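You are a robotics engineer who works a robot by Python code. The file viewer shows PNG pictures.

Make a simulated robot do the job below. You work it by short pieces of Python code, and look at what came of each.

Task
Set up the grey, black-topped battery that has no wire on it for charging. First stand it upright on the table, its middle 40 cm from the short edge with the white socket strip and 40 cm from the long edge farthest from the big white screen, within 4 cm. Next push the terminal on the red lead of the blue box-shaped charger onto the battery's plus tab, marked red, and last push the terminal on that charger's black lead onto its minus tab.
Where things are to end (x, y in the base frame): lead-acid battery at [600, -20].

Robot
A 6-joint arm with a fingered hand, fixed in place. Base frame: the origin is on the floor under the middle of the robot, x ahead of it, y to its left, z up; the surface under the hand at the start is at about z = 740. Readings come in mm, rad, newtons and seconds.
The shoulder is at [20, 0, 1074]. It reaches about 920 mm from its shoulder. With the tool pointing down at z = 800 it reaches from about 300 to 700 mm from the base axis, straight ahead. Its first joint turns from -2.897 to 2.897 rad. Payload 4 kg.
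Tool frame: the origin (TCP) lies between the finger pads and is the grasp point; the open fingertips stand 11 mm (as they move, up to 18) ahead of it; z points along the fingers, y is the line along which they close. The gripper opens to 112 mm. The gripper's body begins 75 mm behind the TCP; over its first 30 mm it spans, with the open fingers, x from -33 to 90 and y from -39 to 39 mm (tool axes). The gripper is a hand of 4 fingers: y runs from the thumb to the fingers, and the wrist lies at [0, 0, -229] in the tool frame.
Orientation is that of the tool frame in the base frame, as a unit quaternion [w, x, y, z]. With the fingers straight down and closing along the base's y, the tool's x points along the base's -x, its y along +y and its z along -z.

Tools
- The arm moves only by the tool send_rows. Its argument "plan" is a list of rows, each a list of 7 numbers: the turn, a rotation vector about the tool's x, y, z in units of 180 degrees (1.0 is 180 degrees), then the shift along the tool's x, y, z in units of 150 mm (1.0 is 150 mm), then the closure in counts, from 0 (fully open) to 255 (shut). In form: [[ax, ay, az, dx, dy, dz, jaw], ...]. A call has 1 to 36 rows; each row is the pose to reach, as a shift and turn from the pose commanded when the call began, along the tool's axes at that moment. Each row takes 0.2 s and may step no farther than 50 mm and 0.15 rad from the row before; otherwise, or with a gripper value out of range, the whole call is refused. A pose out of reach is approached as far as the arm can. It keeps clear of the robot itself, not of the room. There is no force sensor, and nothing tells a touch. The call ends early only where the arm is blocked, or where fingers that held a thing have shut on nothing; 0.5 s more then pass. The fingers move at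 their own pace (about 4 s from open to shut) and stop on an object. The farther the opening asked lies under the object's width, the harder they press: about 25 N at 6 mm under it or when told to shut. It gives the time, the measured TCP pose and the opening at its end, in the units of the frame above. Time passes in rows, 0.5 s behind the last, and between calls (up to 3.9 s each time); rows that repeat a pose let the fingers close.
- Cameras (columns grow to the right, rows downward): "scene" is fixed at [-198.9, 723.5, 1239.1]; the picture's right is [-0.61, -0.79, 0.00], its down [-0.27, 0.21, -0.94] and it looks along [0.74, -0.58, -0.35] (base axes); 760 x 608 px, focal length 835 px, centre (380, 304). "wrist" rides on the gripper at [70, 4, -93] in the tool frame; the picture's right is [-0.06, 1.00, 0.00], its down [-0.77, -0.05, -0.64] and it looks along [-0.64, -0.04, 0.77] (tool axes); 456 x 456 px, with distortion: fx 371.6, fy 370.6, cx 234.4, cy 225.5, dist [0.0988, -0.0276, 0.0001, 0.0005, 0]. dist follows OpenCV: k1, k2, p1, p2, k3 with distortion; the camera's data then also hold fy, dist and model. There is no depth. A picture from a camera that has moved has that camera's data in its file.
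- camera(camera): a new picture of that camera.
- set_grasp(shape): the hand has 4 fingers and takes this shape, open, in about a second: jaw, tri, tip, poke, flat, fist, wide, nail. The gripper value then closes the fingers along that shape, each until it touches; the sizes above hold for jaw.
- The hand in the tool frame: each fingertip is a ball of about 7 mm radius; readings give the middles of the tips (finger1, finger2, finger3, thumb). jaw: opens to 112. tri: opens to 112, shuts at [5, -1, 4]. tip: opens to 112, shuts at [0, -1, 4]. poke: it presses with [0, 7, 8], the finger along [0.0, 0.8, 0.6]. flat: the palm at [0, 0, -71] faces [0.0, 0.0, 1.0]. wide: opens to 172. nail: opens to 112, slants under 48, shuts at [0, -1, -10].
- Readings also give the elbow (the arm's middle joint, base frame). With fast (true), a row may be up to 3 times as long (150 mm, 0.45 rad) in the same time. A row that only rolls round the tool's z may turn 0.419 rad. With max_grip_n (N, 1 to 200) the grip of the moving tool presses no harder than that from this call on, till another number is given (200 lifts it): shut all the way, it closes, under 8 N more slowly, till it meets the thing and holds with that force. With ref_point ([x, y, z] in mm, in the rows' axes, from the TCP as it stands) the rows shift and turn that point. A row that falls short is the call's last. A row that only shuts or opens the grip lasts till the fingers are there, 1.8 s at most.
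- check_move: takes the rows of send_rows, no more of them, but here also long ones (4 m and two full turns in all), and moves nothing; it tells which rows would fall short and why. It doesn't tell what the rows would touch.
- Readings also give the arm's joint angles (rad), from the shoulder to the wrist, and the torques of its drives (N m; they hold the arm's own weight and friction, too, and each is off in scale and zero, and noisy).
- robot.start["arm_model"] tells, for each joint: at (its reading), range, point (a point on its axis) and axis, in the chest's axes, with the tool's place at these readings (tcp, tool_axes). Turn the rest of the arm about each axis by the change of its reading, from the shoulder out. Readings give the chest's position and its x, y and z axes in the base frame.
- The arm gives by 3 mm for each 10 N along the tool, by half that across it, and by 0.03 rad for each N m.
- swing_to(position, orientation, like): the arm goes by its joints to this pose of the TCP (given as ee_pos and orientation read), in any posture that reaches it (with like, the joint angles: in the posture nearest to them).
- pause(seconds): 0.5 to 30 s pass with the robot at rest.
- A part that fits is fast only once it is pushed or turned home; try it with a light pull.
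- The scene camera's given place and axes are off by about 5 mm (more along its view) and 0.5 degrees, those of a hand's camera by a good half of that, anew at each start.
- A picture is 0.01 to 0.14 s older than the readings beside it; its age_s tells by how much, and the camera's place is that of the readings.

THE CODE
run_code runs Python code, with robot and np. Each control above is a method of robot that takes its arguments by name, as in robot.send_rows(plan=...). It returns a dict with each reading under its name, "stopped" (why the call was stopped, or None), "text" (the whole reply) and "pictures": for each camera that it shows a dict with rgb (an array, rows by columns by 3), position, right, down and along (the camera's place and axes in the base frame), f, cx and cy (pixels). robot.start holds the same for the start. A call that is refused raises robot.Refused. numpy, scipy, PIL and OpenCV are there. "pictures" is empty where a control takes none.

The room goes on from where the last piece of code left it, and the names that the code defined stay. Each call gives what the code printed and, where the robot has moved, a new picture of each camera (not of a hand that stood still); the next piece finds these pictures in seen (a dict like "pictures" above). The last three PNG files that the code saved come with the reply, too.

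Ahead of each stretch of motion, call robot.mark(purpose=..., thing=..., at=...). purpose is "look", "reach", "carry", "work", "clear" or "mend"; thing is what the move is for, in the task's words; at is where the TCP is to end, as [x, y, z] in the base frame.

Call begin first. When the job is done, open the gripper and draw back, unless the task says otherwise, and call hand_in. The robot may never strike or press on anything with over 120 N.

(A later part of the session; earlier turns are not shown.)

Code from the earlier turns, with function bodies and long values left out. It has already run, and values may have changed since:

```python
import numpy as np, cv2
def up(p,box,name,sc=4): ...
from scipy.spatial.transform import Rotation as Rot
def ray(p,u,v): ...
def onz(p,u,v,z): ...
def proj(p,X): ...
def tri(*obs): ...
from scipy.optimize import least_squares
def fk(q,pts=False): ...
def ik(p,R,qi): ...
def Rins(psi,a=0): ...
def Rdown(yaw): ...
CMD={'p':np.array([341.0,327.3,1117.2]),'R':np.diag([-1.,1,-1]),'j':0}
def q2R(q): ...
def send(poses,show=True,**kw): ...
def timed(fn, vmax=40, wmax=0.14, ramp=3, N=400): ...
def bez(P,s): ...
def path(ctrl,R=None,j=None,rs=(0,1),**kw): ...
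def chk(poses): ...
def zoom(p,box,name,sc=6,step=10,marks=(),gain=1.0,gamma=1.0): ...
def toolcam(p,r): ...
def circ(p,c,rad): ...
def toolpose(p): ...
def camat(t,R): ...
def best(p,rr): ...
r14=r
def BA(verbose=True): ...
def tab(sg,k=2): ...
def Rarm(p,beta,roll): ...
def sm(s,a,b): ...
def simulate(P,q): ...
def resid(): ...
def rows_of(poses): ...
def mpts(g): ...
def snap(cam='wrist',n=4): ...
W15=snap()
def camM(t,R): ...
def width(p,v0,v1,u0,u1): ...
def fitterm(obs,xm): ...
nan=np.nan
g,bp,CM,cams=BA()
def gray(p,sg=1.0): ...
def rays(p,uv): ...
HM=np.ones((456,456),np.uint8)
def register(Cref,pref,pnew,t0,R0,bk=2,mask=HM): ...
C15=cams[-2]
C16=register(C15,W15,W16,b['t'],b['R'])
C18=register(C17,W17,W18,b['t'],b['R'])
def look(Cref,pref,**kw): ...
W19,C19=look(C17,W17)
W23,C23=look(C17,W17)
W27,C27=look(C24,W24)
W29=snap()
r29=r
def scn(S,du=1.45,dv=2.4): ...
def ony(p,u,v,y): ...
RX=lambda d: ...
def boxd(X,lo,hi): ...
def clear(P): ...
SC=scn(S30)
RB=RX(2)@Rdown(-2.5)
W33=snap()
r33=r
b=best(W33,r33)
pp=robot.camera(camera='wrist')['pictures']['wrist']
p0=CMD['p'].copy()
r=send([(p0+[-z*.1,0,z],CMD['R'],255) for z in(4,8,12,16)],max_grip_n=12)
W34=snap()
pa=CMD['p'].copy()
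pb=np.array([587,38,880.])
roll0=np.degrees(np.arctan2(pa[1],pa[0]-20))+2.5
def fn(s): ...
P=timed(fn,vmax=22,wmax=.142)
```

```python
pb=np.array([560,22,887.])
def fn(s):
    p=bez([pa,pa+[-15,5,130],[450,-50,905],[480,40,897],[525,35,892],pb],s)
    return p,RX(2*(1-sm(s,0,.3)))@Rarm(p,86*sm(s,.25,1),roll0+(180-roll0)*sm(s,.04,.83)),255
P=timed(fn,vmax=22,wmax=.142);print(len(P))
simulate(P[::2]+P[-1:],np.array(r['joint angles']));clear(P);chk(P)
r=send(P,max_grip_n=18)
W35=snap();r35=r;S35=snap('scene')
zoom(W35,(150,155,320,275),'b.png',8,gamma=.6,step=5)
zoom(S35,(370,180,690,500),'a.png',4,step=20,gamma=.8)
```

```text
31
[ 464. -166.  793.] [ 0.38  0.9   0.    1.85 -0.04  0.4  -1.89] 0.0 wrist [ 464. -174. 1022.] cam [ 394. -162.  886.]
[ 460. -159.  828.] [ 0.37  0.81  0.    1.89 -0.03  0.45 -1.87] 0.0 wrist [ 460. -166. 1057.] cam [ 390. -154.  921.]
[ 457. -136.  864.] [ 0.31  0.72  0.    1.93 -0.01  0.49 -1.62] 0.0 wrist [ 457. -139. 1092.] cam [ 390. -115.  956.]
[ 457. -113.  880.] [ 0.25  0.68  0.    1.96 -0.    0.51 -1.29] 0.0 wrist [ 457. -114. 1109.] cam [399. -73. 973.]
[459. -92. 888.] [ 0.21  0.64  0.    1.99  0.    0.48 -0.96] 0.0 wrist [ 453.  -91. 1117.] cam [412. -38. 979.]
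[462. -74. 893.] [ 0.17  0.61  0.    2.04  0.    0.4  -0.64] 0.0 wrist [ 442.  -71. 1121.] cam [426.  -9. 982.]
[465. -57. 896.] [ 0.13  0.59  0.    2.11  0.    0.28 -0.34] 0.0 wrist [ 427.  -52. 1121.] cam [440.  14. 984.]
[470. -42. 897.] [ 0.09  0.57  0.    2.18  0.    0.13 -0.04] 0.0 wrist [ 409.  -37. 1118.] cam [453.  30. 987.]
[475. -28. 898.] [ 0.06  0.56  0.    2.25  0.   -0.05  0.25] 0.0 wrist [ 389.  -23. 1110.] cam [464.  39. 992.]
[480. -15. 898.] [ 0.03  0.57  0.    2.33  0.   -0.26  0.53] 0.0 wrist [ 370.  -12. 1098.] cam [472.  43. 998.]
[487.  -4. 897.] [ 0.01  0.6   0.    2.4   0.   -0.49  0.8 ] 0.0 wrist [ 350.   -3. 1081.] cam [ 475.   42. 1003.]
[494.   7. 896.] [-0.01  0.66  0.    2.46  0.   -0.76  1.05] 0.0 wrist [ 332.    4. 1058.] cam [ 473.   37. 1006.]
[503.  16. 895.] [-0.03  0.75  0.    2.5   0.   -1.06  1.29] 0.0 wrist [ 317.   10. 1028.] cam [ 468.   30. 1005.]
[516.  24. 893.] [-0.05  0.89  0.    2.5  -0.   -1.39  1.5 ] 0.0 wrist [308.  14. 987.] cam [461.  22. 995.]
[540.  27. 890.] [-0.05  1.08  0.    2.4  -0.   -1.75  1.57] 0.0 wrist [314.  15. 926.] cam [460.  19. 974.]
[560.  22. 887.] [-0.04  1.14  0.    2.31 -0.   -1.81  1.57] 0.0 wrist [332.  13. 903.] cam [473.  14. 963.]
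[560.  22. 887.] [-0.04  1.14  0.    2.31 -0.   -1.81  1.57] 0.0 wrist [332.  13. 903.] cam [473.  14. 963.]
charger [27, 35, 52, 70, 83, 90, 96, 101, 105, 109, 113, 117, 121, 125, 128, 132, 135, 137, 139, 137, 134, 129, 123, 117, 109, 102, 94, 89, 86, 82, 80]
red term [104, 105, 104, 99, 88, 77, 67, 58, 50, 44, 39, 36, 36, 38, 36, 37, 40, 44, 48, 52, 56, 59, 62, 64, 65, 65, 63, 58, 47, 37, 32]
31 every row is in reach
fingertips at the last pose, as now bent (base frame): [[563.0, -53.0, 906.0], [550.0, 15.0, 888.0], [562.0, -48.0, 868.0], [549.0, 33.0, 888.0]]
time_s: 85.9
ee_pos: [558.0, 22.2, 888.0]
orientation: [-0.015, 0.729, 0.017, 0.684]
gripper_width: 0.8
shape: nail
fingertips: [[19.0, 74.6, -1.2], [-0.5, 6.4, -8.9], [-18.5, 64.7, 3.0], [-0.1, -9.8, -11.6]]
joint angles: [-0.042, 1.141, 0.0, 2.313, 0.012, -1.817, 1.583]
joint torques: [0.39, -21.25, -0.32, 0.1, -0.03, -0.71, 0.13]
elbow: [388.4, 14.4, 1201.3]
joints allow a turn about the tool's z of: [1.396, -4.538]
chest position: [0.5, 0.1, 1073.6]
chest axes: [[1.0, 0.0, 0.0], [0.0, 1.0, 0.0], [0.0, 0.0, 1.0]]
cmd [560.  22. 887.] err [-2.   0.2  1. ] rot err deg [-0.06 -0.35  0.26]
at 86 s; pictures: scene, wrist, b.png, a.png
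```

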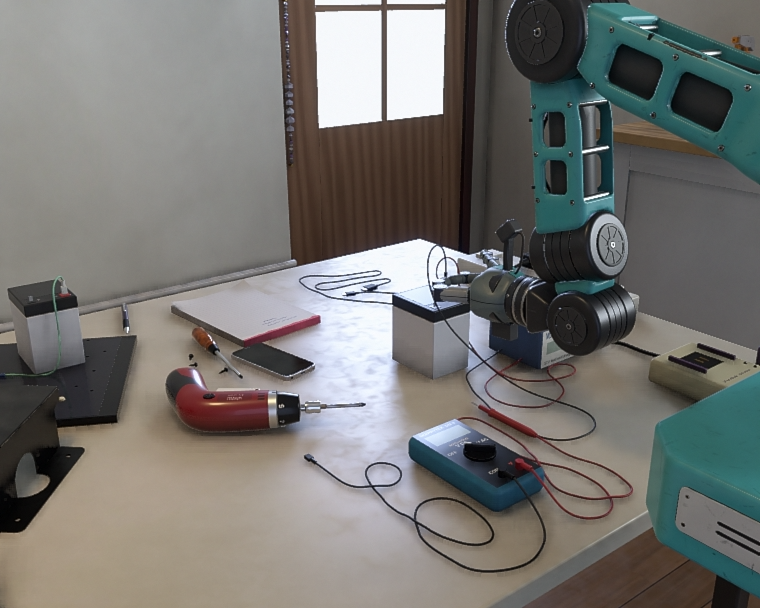

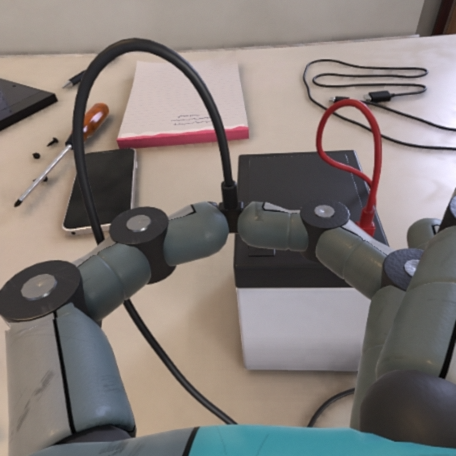

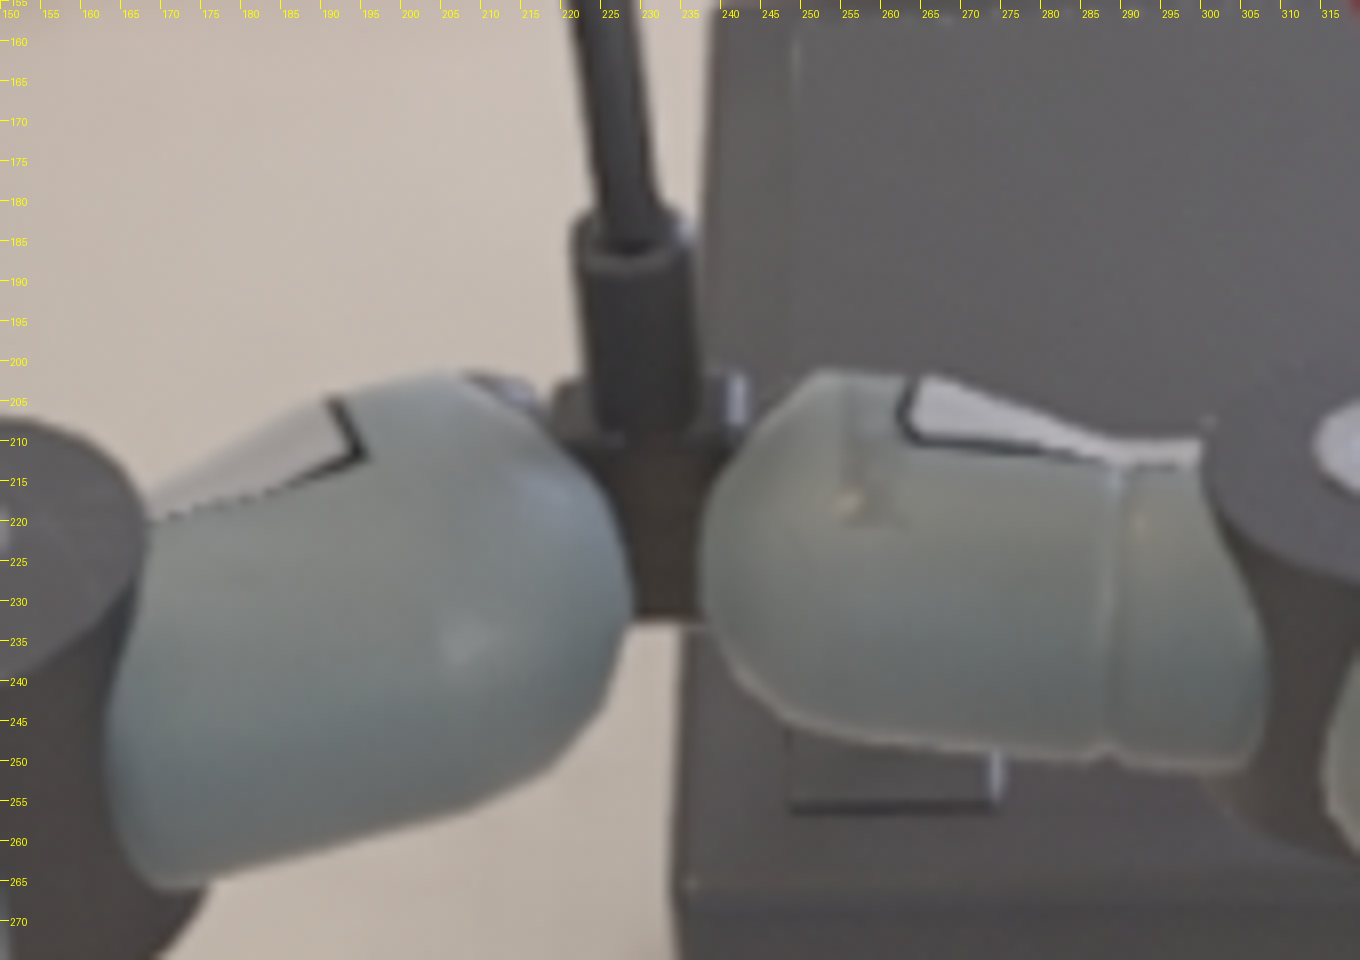

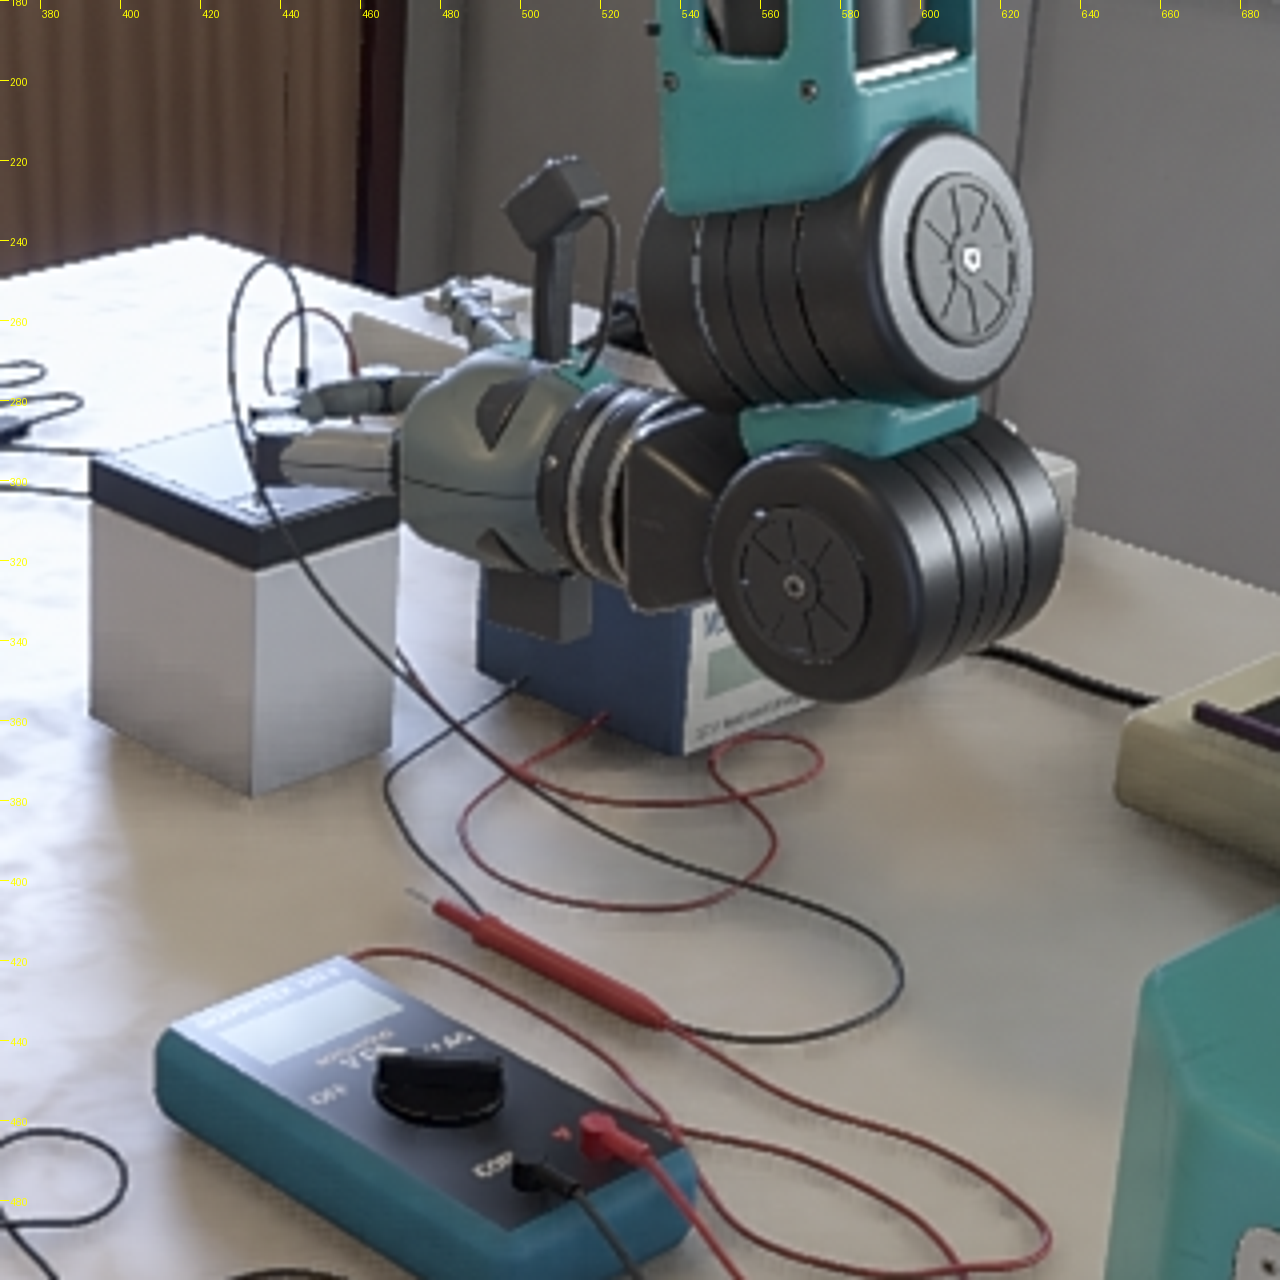

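```python
def onx(p,u,v,x):
    o,d=ray(p,u,v);return o+d*(x-o[0])/d[0]
T14=toolcam(SC,r14)
print('f3 tip',onx(T14,557.7,364.5,-19),'distal',onx(T14,564.3,353,-10.5),'prox',onx(T14,572,332.7,-10.5))
print('f1 tip',onx(T14,578.7,374.5,19),'distal',onx(T14,589.3,363.7,27.5),'prox',onx(T14,599,343.3,27.5))
zoom(W35,(225,140,400,380),'a.png',5,gamma=.7)
HM2=HM.copy();cv2.fillPoly(HM2,[np.array([(55,20),(240,20),(240,180),(140,215),(240,430),(100,430),(55,220)])],0)
cv2.fillPoly(HM2,[np.array([(335,300),(400,210),(456,150),(456,456),(335,456)])],0)
b=best(W29,r29);C29=register(C15,W15,W29,b['t'],b['R'])
b=best(W35,r35);print(b['t'])
M=mpts(g);Cq=camM(b['t'],b['R'])
for k in('farL','farR','botL','botR','mnL','mnR'): print(k,proj(Cq,Rot.from_euler('z',bp[2][2],degrees=True).apply(M[k])+[bp[2][0],bp[2][1],g['zt']]))
# red mouth in the tool frame, from the seated and first-touch poses
print('red mouth',C27['R'].T@(tab(-1)+[0,0,-5.9]-C27['t']),C23['R'].T@(tab(-1)+[0,0,-5.8]-C23['t']))
for xm in(-9,-8.5,-8): print(xm,fitterm([(nan,230.0),(229.5,207.3),(229.4,198.7),(227.3,181),(227.5,185.6)],xm)[0],fitterm([(nan,233.0),(231.2,210.5),(231.2,202),(228.7,184.3),(228.9,188.7)],xm)[0])
zoom(S35,(415,240,485,315),'b.png',14,step=5,gamma=.8)
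```

```text
f3 tip [-19.    70.71  -0.97] distal [-10.5   69.88 -20.05] prox [-10.5  57.7 -45.2]
f1 tip [19.   75.1  -1.98] distal [ 27.5   66.89 -17.7 ] prox [ 27.5   51.   -41.35]
reg [569.28 -32.53 879.46] delta to readings [ 0.14 -0.57 -0.41  0.02 -0.05  0.07] n 21282 med 3.44
[558.9   22.32 888.02]
farL [356.87 149.05]
farR [239.67 153.64]
botL [359.16 371.17]
botR [244.79 368.69]
mnL [275.45 254.55]
mnR [248.39 254.86]
red mouth [-8.2  -2.01 -0.85] [-8.56 -1.89 -0.7 ]
-9 [-2.18  0.74  2.06  0.19] [-1.46 -0.91  2.29 -0.7 ]
-8.5 [-2.14  0.16  2.5   0.21] [-1.43 -1.48  2.72 -0.67]
-8 [-2.1  -0.42  2.93  0.23] [-1.4  -2.05  3.14 -0.65]
at 86 s; pictures: a.png, b.png
```

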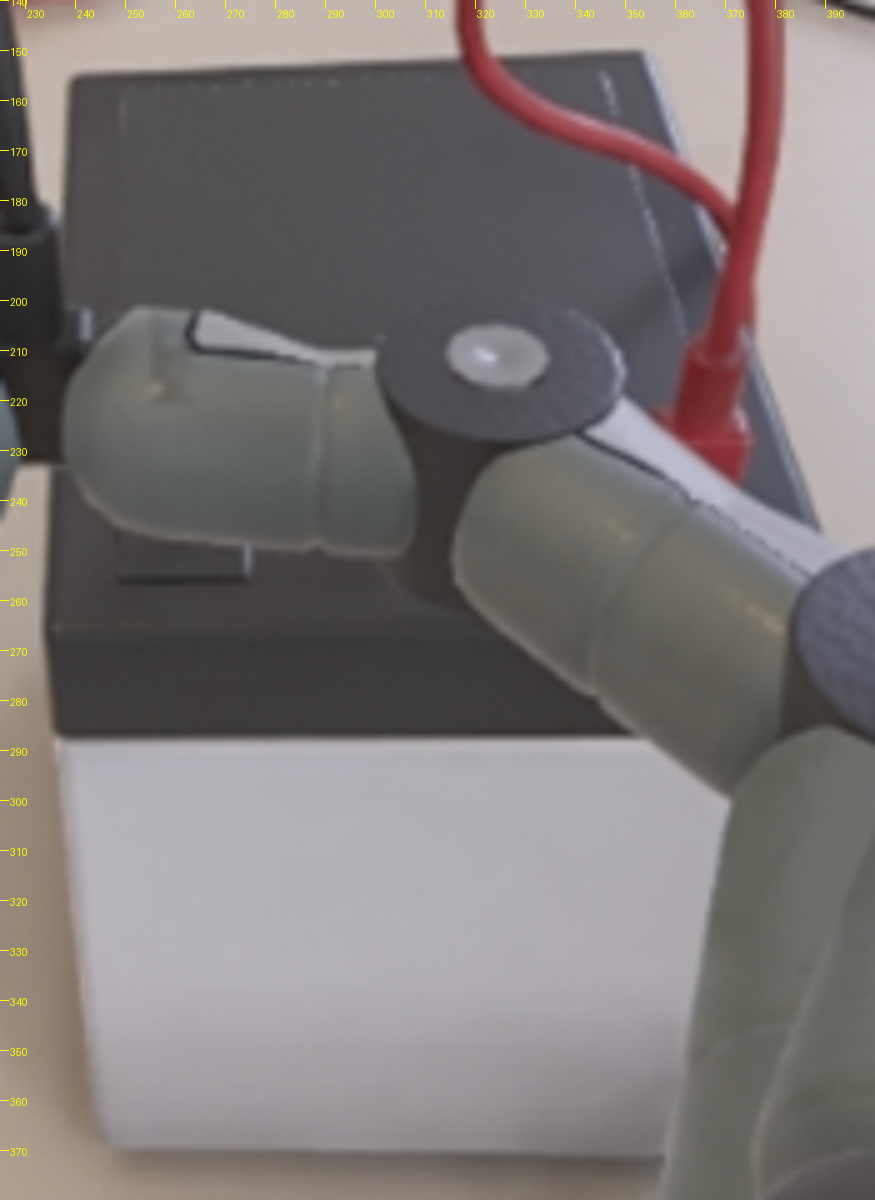

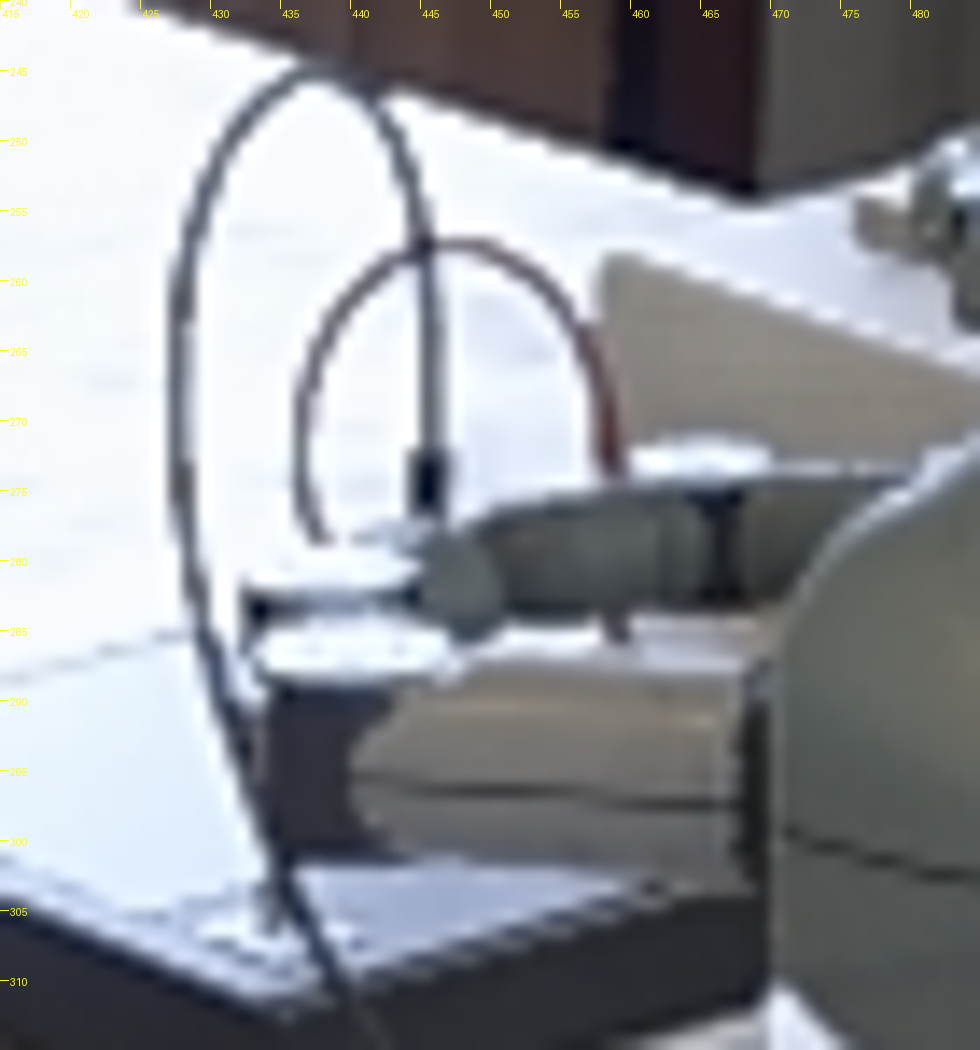

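```python
mouthB=np.array([-8.75,-1.3,-1.8]);RJ=Rins(0.5,4)
tm=tab(1)+[0,.1,0];pt=tm+[0,0,4]-RJ@mouthB;print(pt)
P=path([[561,10,868],[570,12,862],pt],RJ,vmax=9,wmax=.012,ramp=2,rs=(0,.6))
simulate(P,np.array(r['joint angles']))
r=send(P)
W36=snap();r36=r;b=best(W36,r);print(b['t'])
zoom(W36,(185,170,280,280),'a.png',10,gamma=.5,step=5)
zoom(W36,(200,100,456,420),'c.png',4,gamma=.7,step=10)
S36=snap('scene');zoom(S36,(405,250,475,320),'b.png',14,step=5,gamma=.8)
```

```text
[589.43  13.4  859.22]
[560.  20. 884.] [-0.04  1.15  0.    2.3   0.   -1.81  1.57] 0.0 wrist [332.  11. 900.] cam [473.  12. 960.]
[562.  16. 877.] [-0.03  1.17  0.    2.29 -0.   -1.82  1.57] 0.0 wrist [334.   9. 893.] cam [475.   9. 953.]
[565.  13. 870.] [-0.02  1.19  0.    2.27 -0.02 -1.81  1.55] 0.0 wrist [337.   9. 886.] cam [478.   7. 946.]
[571.  12. 865.] [-0.02  1.2   0.    2.24 -0.05 -1.8   1.52] 0.0 wrist [342.  10. 881.] cam [483.   7. 941.]
[578.  13. 862.] [-0.02  1.21  0.    2.21 -0.05 -1.78  1.52] 0.0 wrist [350.  11. 878.] cam [491.   7. 938.]
[586.  13. 860.] [-0.02  1.21  0.    2.19 -0.06 -1.75  1.51] 0.0 wrist [357.  11. 876.] cam [498.   8. 936.]
[589.  13. 859.] [-0.02  1.21  0.    2.17 -0.06 -1.74  1.51] 0.0 wrist [361.  11. 875.] cam [502.   8. 936.]
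time_s: 87.6
ee_pos: [588.4, 14.0, 860.9]
orientation: [-0.001, 0.73, 0.002, 0.683]
gripper_width: 0.8
shape: nail
fingertips: [[19.0, 74.6, -1.2], [-0.5, 6.4, -8.9], [-19.1, 67.5, 2.2], [-0.1, -9.8, -11.6]]
joint angles: [-0.021, 1.208, 0.0, 2.176, -0.073, -1.749, 1.499]
joint torques: [-0.18, -21.81, -0.49, -0.35, -0.19, -0.58, 0.18]
elbow: [395.5, 7.2, 1177.9]
joints allow a turn about the tool's z of: [1.396, -4.538]
chest position: [0.5, 0.1, 1073.6]
chest axes: [[1.0, 0.0, 0.0], [0.0, 1.0, 0.0], [0.0, 0.0, 1.0]]
cmd [589.43  13.4  859.22] err [-1.03  0.6   1.68] rot err deg [-0.07 -0.19 -0.25]
[588.5   14.73 861.05]
at 88 s; pictures: scene, wrist, a.png, c.png, b.png
```

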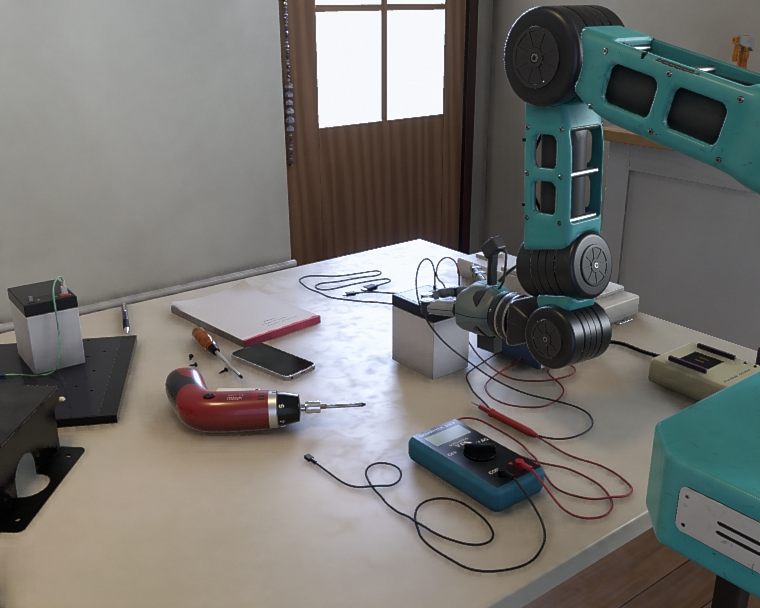

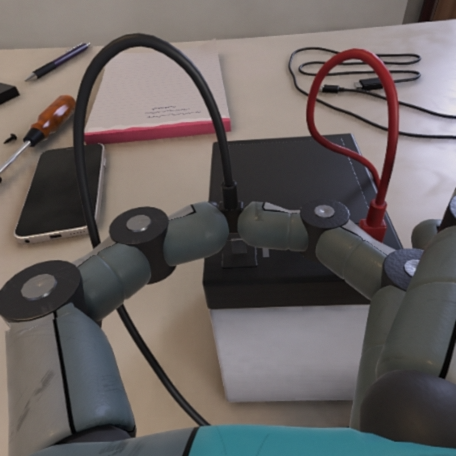

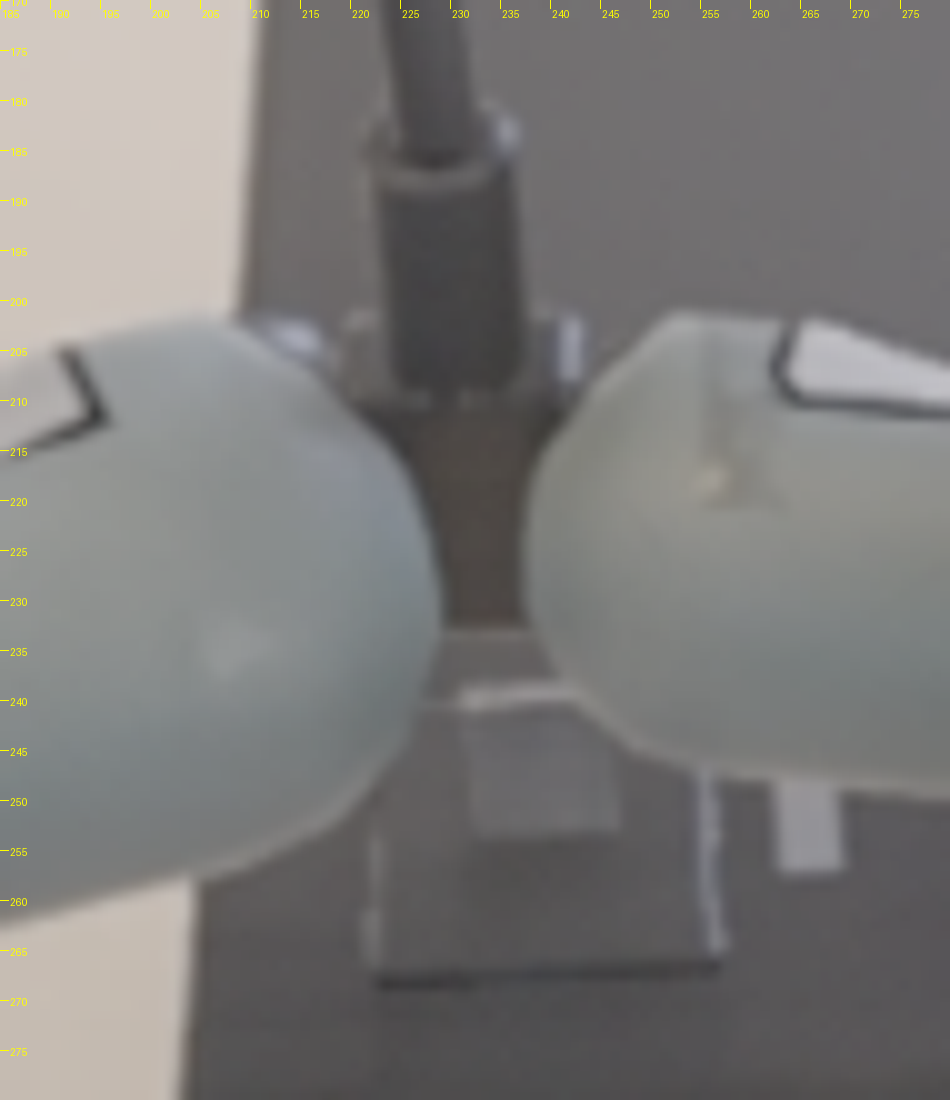

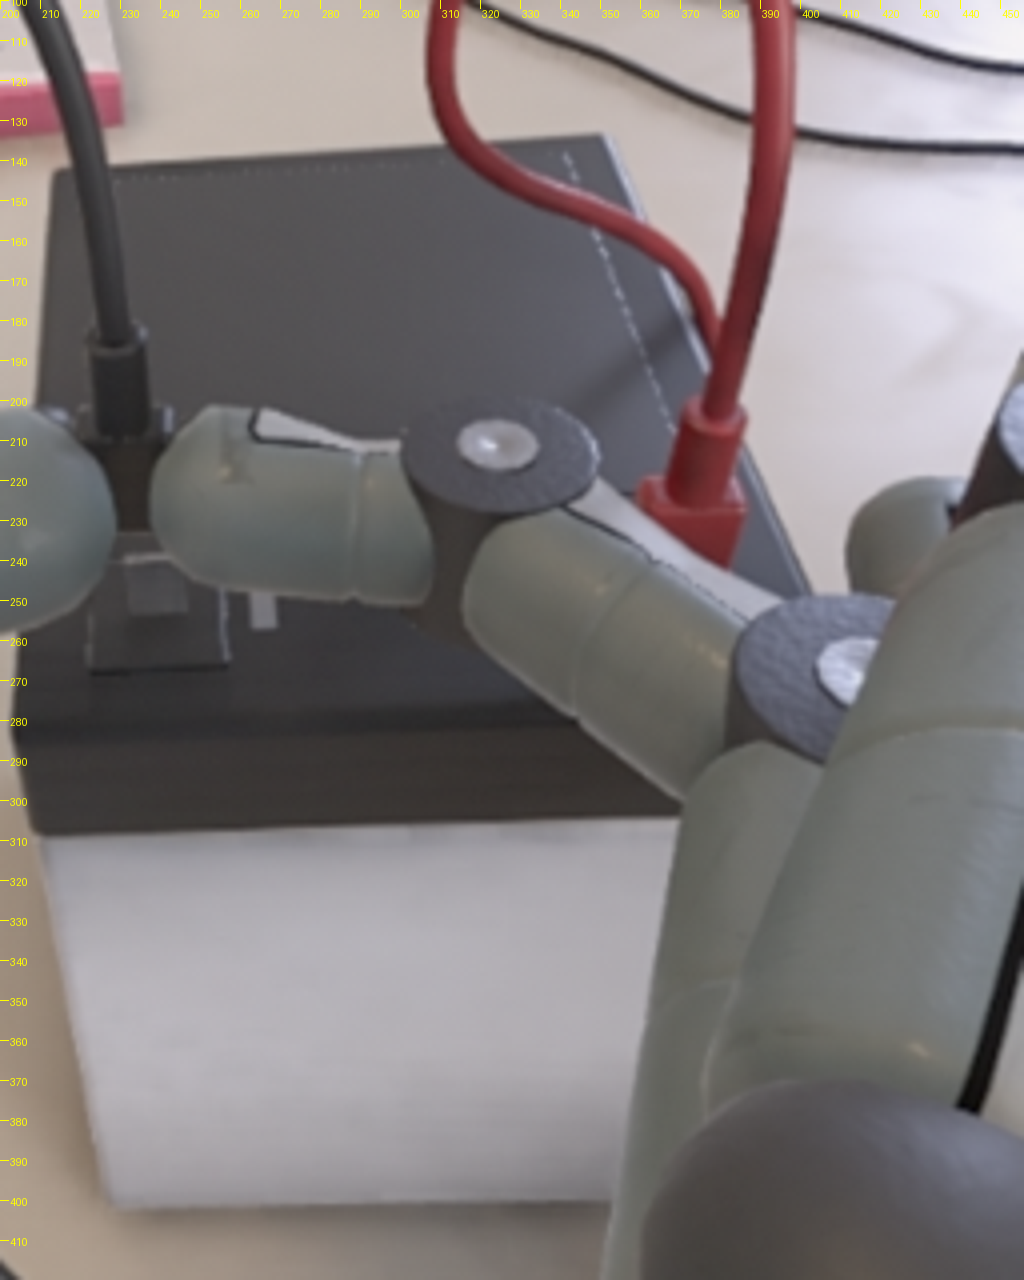

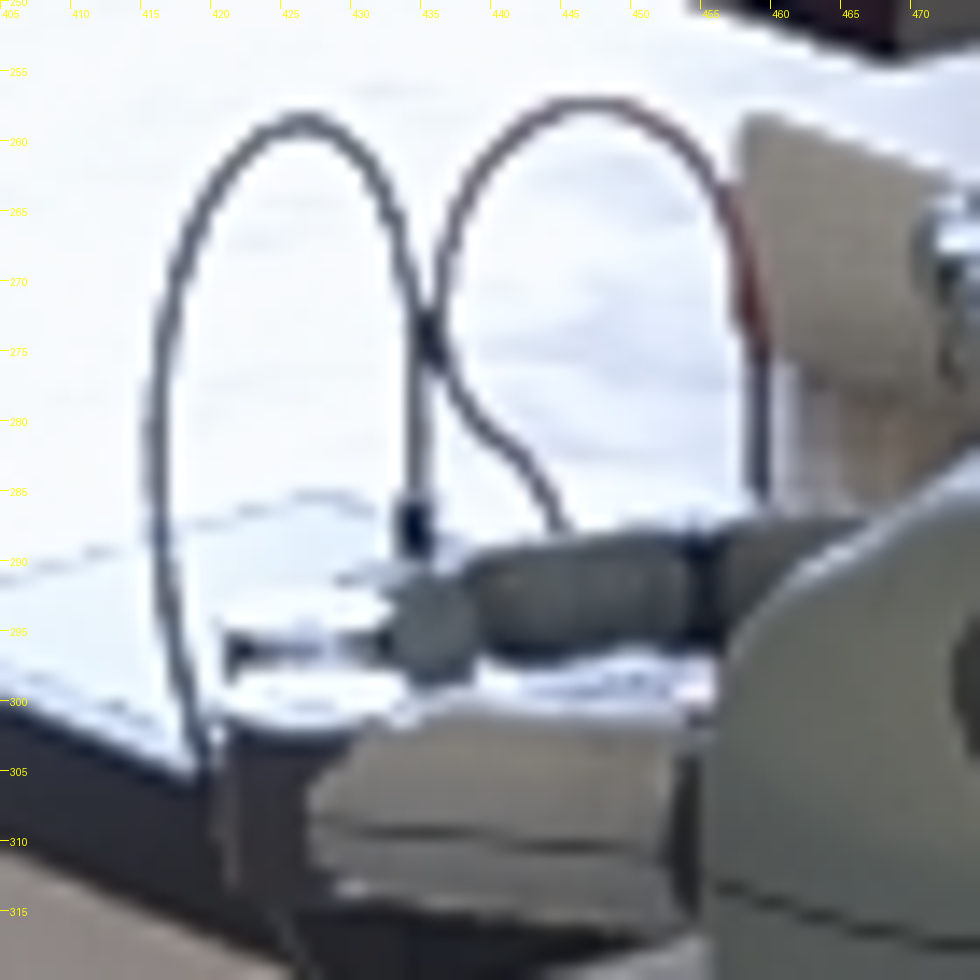

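```python
def pnp(W,rr,obs):
    b=best(W,rr);M=mpts(g);X=Rot.from_euler('z',bp[2][2],degrees=True).apply([M[k] for k in obs])+[bp[2][0],bp[2][1],g['zt']]
    mk=lambda x:(b['t']+x[:3],Rot.from_rotvec(np.radians(x[3:])).as_matrix()@b['R'])
    so=least_squares(lambda x:np.r_[(proj(camM(*mk(x)),X)-np.array(list(obs.values()))).ravel()/.4,x/np.array([.6]*3+[.12]*3)],np.zeros(6))
    t,R=mk(so.x);C=camM(t,R);C['t']=t;C['R']=R;print('pnp',t,so.x,so.fun[:-6]*.4);return C
C36=pnp(W36,r36,dict(mbR=(232.4,254),mbL=(246.8,253),mtR=(230.8,240.8),mnR=(221.5,267.8),mnL=(257.8,265.8),farR=(213.2,142.2),farL=(351.3,133.2),botR=(227.5,402)))
print('mouth - tab',C36['t']+C36['R']@mouthB-tab(1))
print('tab base from the picture',onz(C36,239.6,253.5,g['zt']+g['hp'])+[.4,0,0])
print('same for plus, W18',onz(C18,234.6,246.2,g['zt']+g['hp'])+[.4,0,0],'W16',onz(C16,232.8,248.9,g['zt']+g['hp'])+[.4,0,0])
for C,w,sx in((C36,(229,184.3),(434.6,285.8)),(C16,(227.3,181),(459.1,280.6)),(C19,(227.3,181),(459.7,283.6))):
    X,e=tri((C,*w),(SC,*sx));print('neck',X,e,C['R'].T@(X-C['t']))
```

```text
pnp [587.6   14.27 861.48] [-0.9  -0.45  0.44  0.11 -0.08 -0.29] [ 0.02 -0.24 -0.49  0.12  0.26 -0.04  0.63 -0.1  -0.65  0.35 -0.4   0.14  1.21 -0.   -0.45 -0.2 ]
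mouth - tab [-1.77  1.    6.26]
tab base from the picture [586.97  14.49 839.88]
same for plus, W18 [587.02 -29.39 839.88] W16 [587.16 -29.35 839.88]
neck [587.47  15.99 870.49] [0.1, 0.1] [ 8.98 -1.73 -0.7 ]
neck [588.46 -29.65 868.08] [0.0, 0.0] [10.73 -2.06 -1.73]
neck [587.39 -29.55 864.51] [0.5, 0.5] [ 9.44 -2.03 -0.69]
at 88 s; pictures: none, as the robot has not moved
```

```python
robot.mark(purpose='work',thing="black lead's terminal onto the battery's minus tab",at=[589.3,13,849])
r=send([(np.array(d),RJ,255) for d in([589.7,12.7,858.2],[589.8,12.5,856.8],[589.8,12.5,855.6])])
def look(Cref,pref,**kw):
    W=snap();b=best(W,r);C=register(Cref,pref,W,b['t'],b['R'],mask=HM2)
    zoom(W,(185,170,280,280),'a.png',10,gamma=.5,step=5)
    S=snap('scene');zoom(S,(405,250,475,320),'b.png',14,step=5,gamma=.8)
    print('mouth - tab',C['t']+C['R']@mouthB-tab(1))
    return W,C
W37,C37=look(C36,W36)
```

```text
time_s: 88.5
ee_pos: [588.2, 12.8, 856.2]
orientation: [-0.003, 0.73, 0.004, 0.683]
gripper_width: 0.8
shape: nail
fingertips: [[19.0, 74.6, -1.2], [-0.5, 6.4, -8.9], [-19.1, 67.5, 2.2], [-0.1, -9.8, -11.6]]
joint angles: [-0.019, 1.218, 0.0, 2.168, -0.061, -1.749, 1.511]
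joint torques: [-0.42, -21.35, -0.28, -0.71, -0.04, -0.72, 0.21]
elbow: [397.1, 6.8, 1172.3]
joints allow a turn about the tool's z of: [1.396, -4.538]
chest position: [0.5, 0.1, 1073.6]
chest axes: [[1.0, 0.0, 0.0], [0.0, 1.0, 0.0], [0.0, 0.0, 1.0]]
cmd [589.8  12.5 855.6] err [-1.6  0.3  0.6] rot err deg [-0.06 -0.19  0.07]
reg [588.31  13.23 857.48] delta to readings [-0.09 -0.16  0.86  0.11 -0.06 -0.4 ] n 15877 med 2.26
mouth - tab [-1.07 -0.04  2.25]
at 89 s; pictures: scene, wrist, a.png, b.png
```

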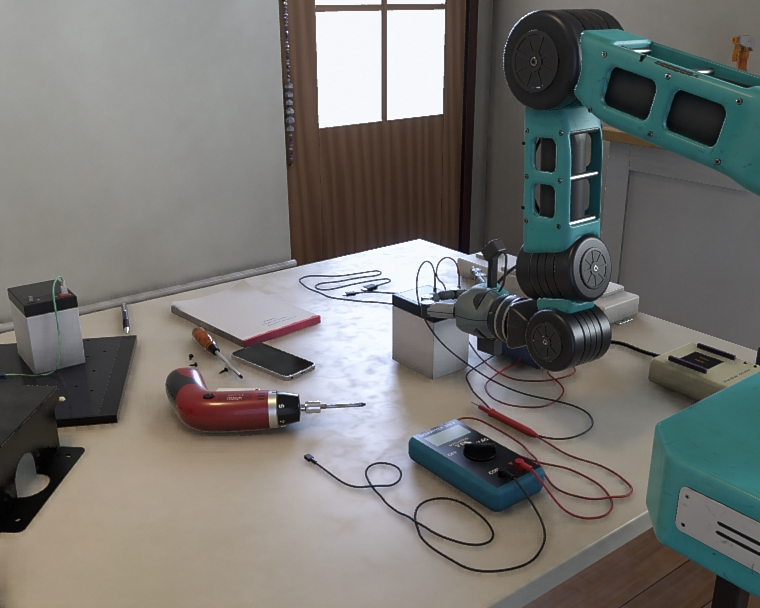

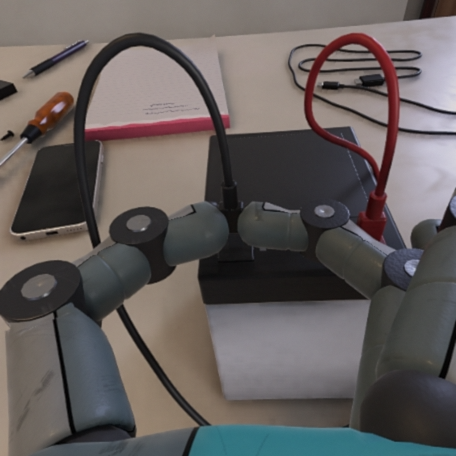

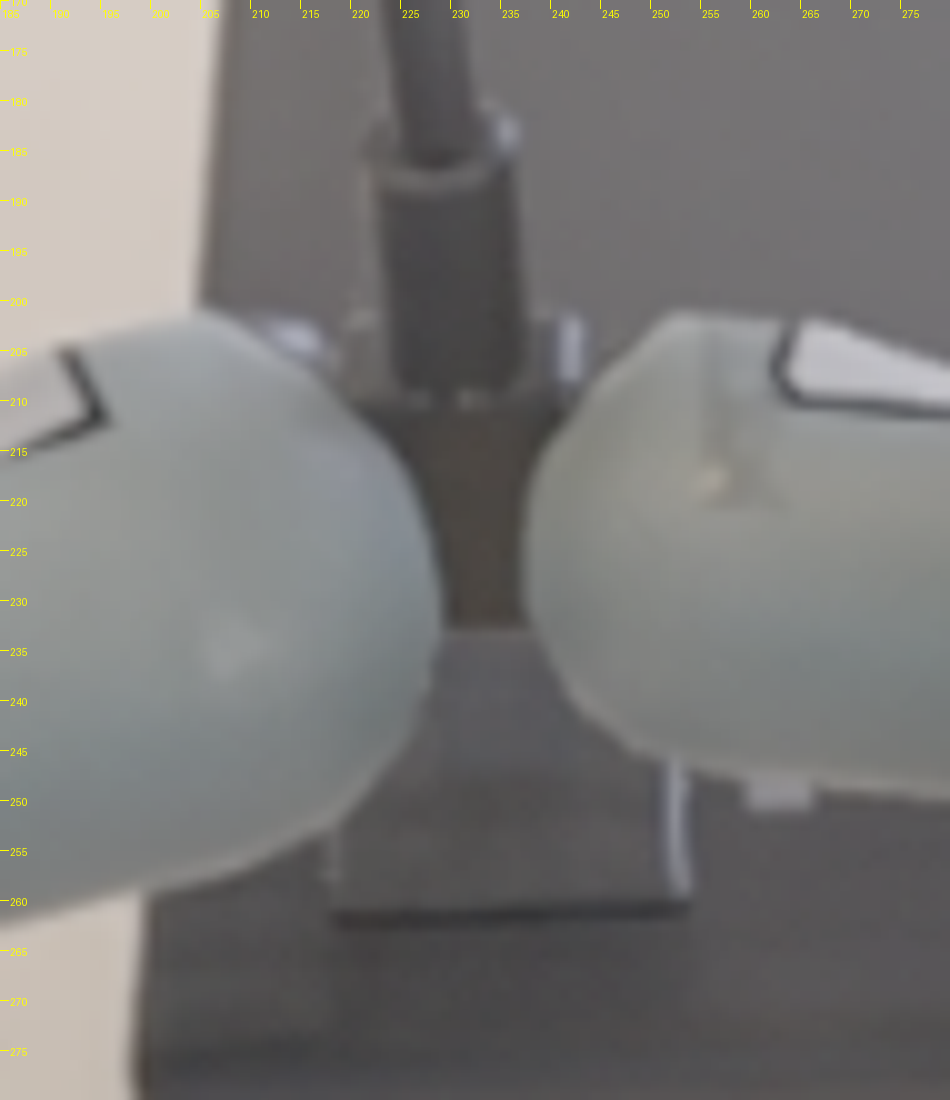

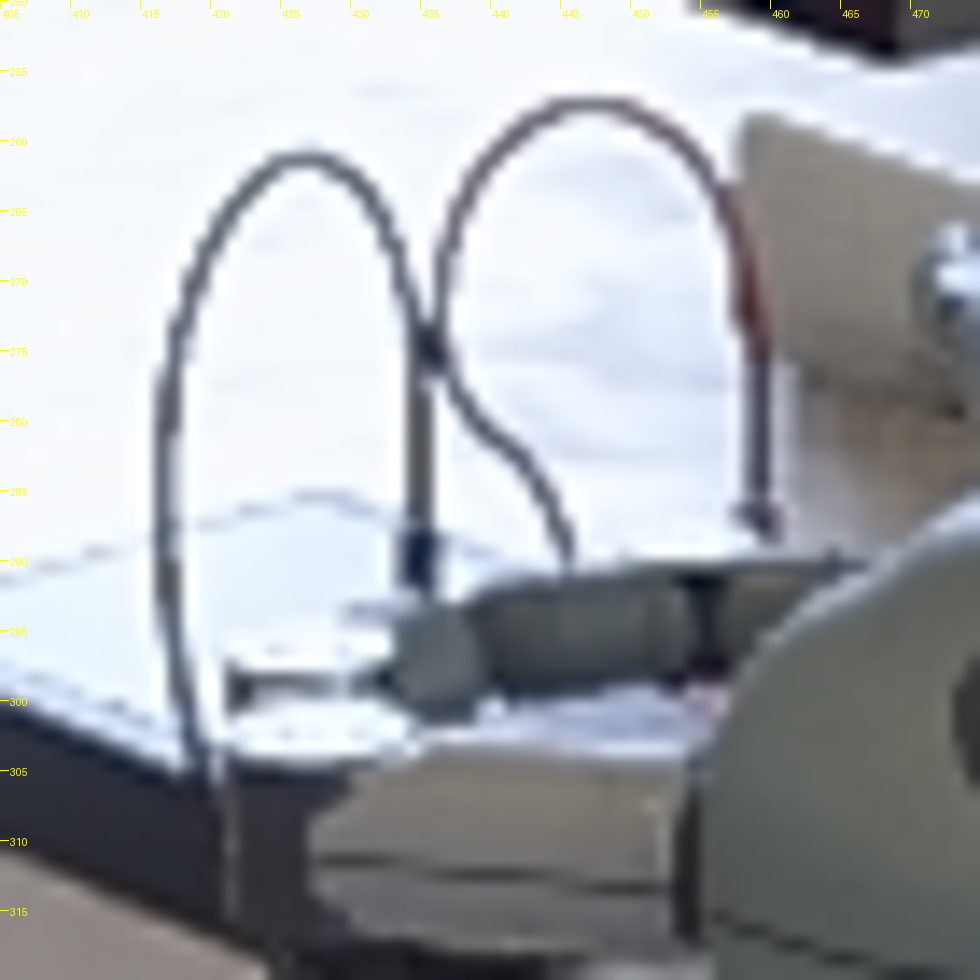

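```python
r=send([(np.array(d),RJ,255) for d in([590.1,12.5,854.6],[590.1,12.5,853.2],[590.1,12.5,852],[590.1,12.5,851.2])])
W38,C38=look(C36,W36)
```

```text
time_s: 89.5
ee_pos: [588.6, 13.0, 851.6]
orientation: [-0.004, 0.729, 0.004, 0.684]
gripper_width: 0.9
shape: nail
fingertips: [[19.0, 74.6, -1.2], [-0.5, 6.4, -8.9], [-19.1, 67.5, 2.2], [-0.1, -9.8, -11.6]]
joint angles: [-0.019, 1.232, 0.0, 2.157, -0.061, -1.752, 1.511]
joint torques: [-0.46, -21.17, -0.32, -0.98, -0.01, -0.64, 0.23]
elbow: [398.8, 6.3, 1167.1]
joints allow a turn about the tool's z of: [1.396, -4.538]
chest position: [0.5, 0.1, 1073.6]
chest axes: [[1.0, 0.0, 0.0], [0.0, 1.0, 0.0], [0.0, 0.0, 1.0]]
cmd [590.1  12.5 851.2] err [-1.5  0.5  0.4] rot err deg [ 0.02 -0.35  0.15]
reg [588.71  13.18 852.38] delta to readings [-0.68 -0.17  0.98  0.07 -0.01 -0.45] n 14401 med 2.22
mouth - tab [-0.67 -0.09 -2.84]
at 90 s; pictures: scene, wrist, a.png, b.png
```

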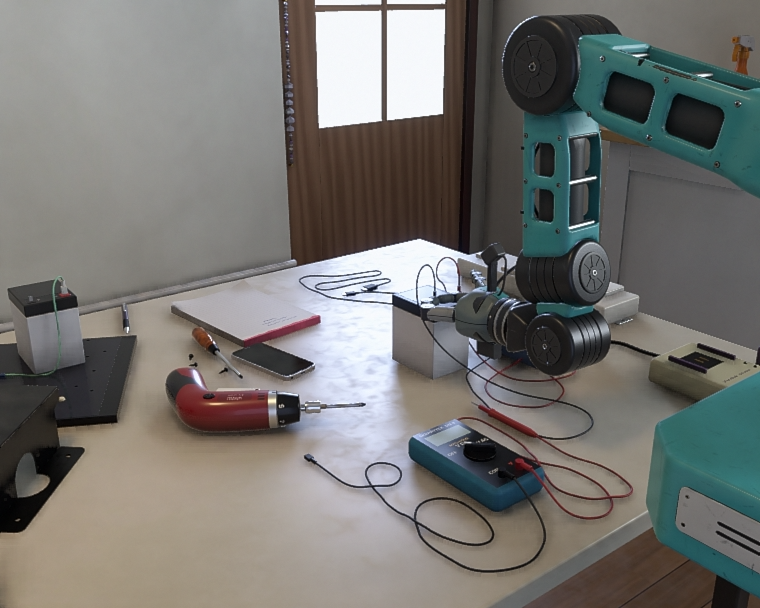

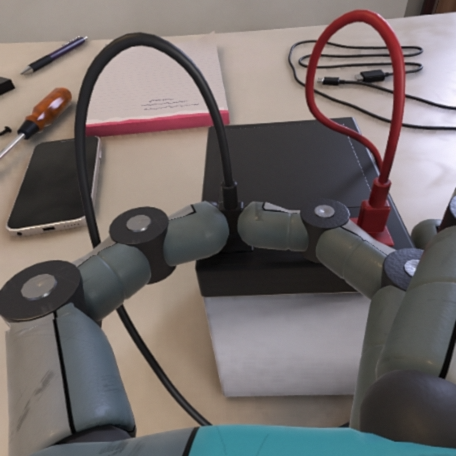

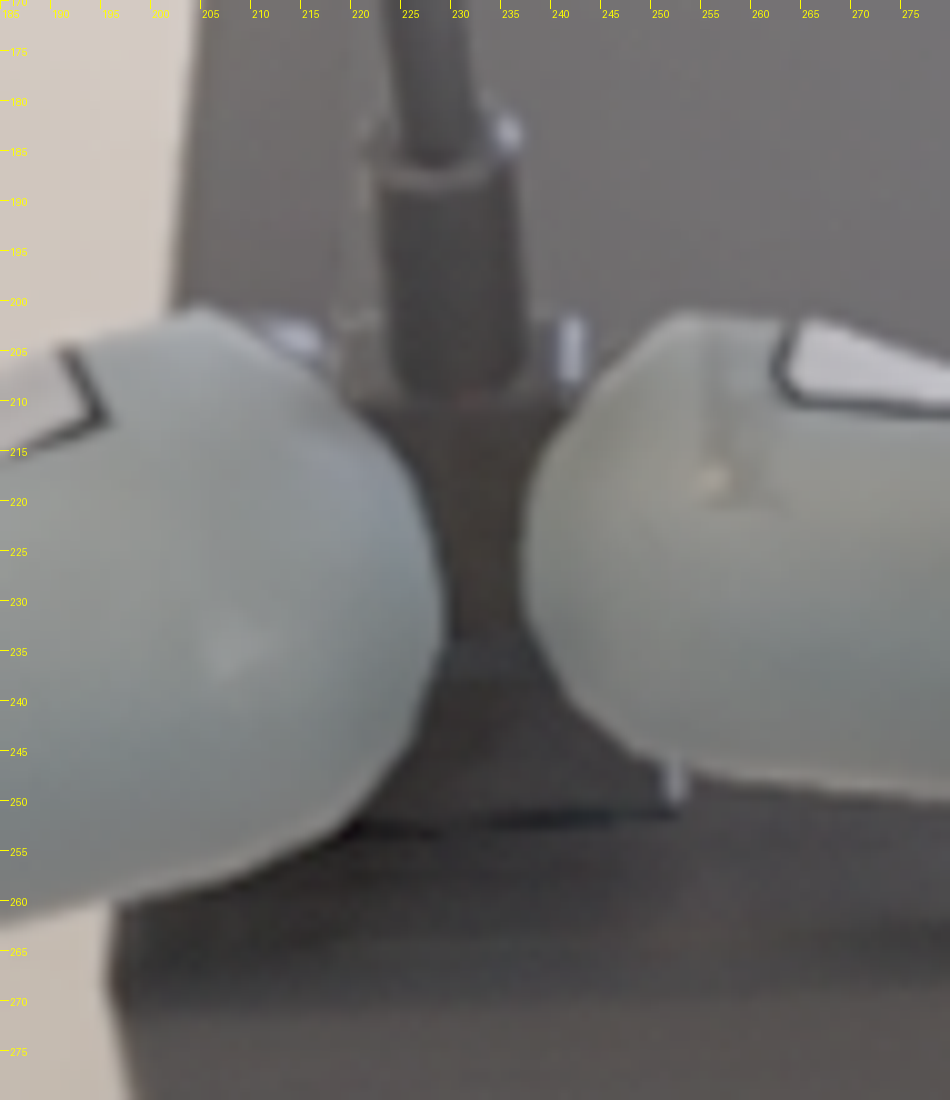

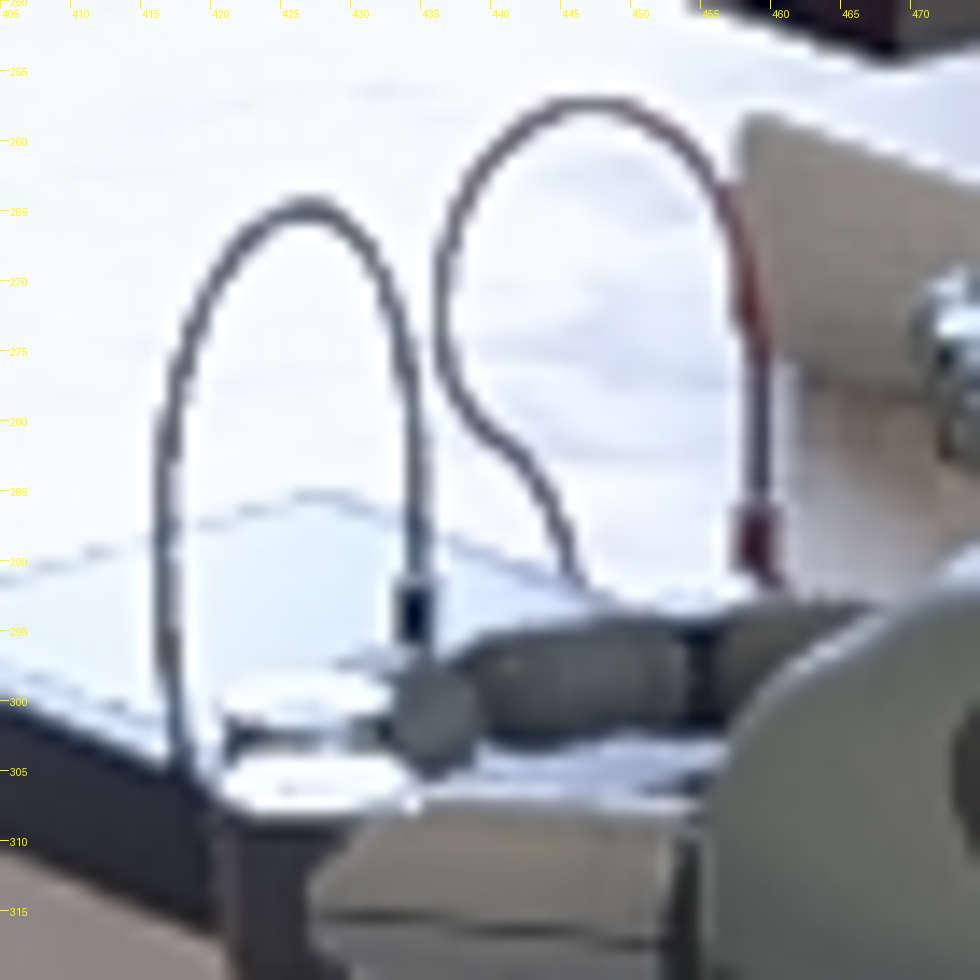

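```python
r=send([(np.array([590.1,12.5,z]),RJ,255) for z in(849.5,847.5,845.5,843.5,841.5,840,839.2)])
W39,C39=look(C38,W38)
```

```text
time_s: 91.2
ee_pos: [589.8, 13.2, 847.3]
orientation: [-0.003, 0.726, 0.003, 0.688]
gripper_width: 1.4
shape: nail
fingertips: [[19.0, 74.6, -1.2], [-0.5, 6.4, -8.9], [-19.1, 67.5, 2.2], [-0.1, -9.8, -11.6]]
joint angles: [-0.019, 1.251, 0.0, 2.142, -0.051, -1.768, 1.522]
joint torques: [1.31, -10.23, -0.33, 1.25, 0.0, 3.96, 0.12]
elbow: [400.6, 7.7, 1159.6]
joints allow a turn about the tool's z of: [1.396, -4.538]
chest position: [-0.0, 0.1, 1073.6]
chest axes: [[1.0, 0.0, 0.0005], [0.0, 1.0, 0.0], [-0.0005, 0.0, 1.0]]
cmd [590.1  12.5 839.2] err [-0.3  0.7  8.1] rot err deg [ 0.02 -0.92 -0.01]
reg [588.88  12.67 847.77] delta to readings [-1.23 -0.85  0.23  0.04 -0.01 -0.32] n 16264 med 1.94
mouth - tab [-0.4  -0.6  -7.48]
at 91 s; pictures: scene, wrist, a.png, b.png
```

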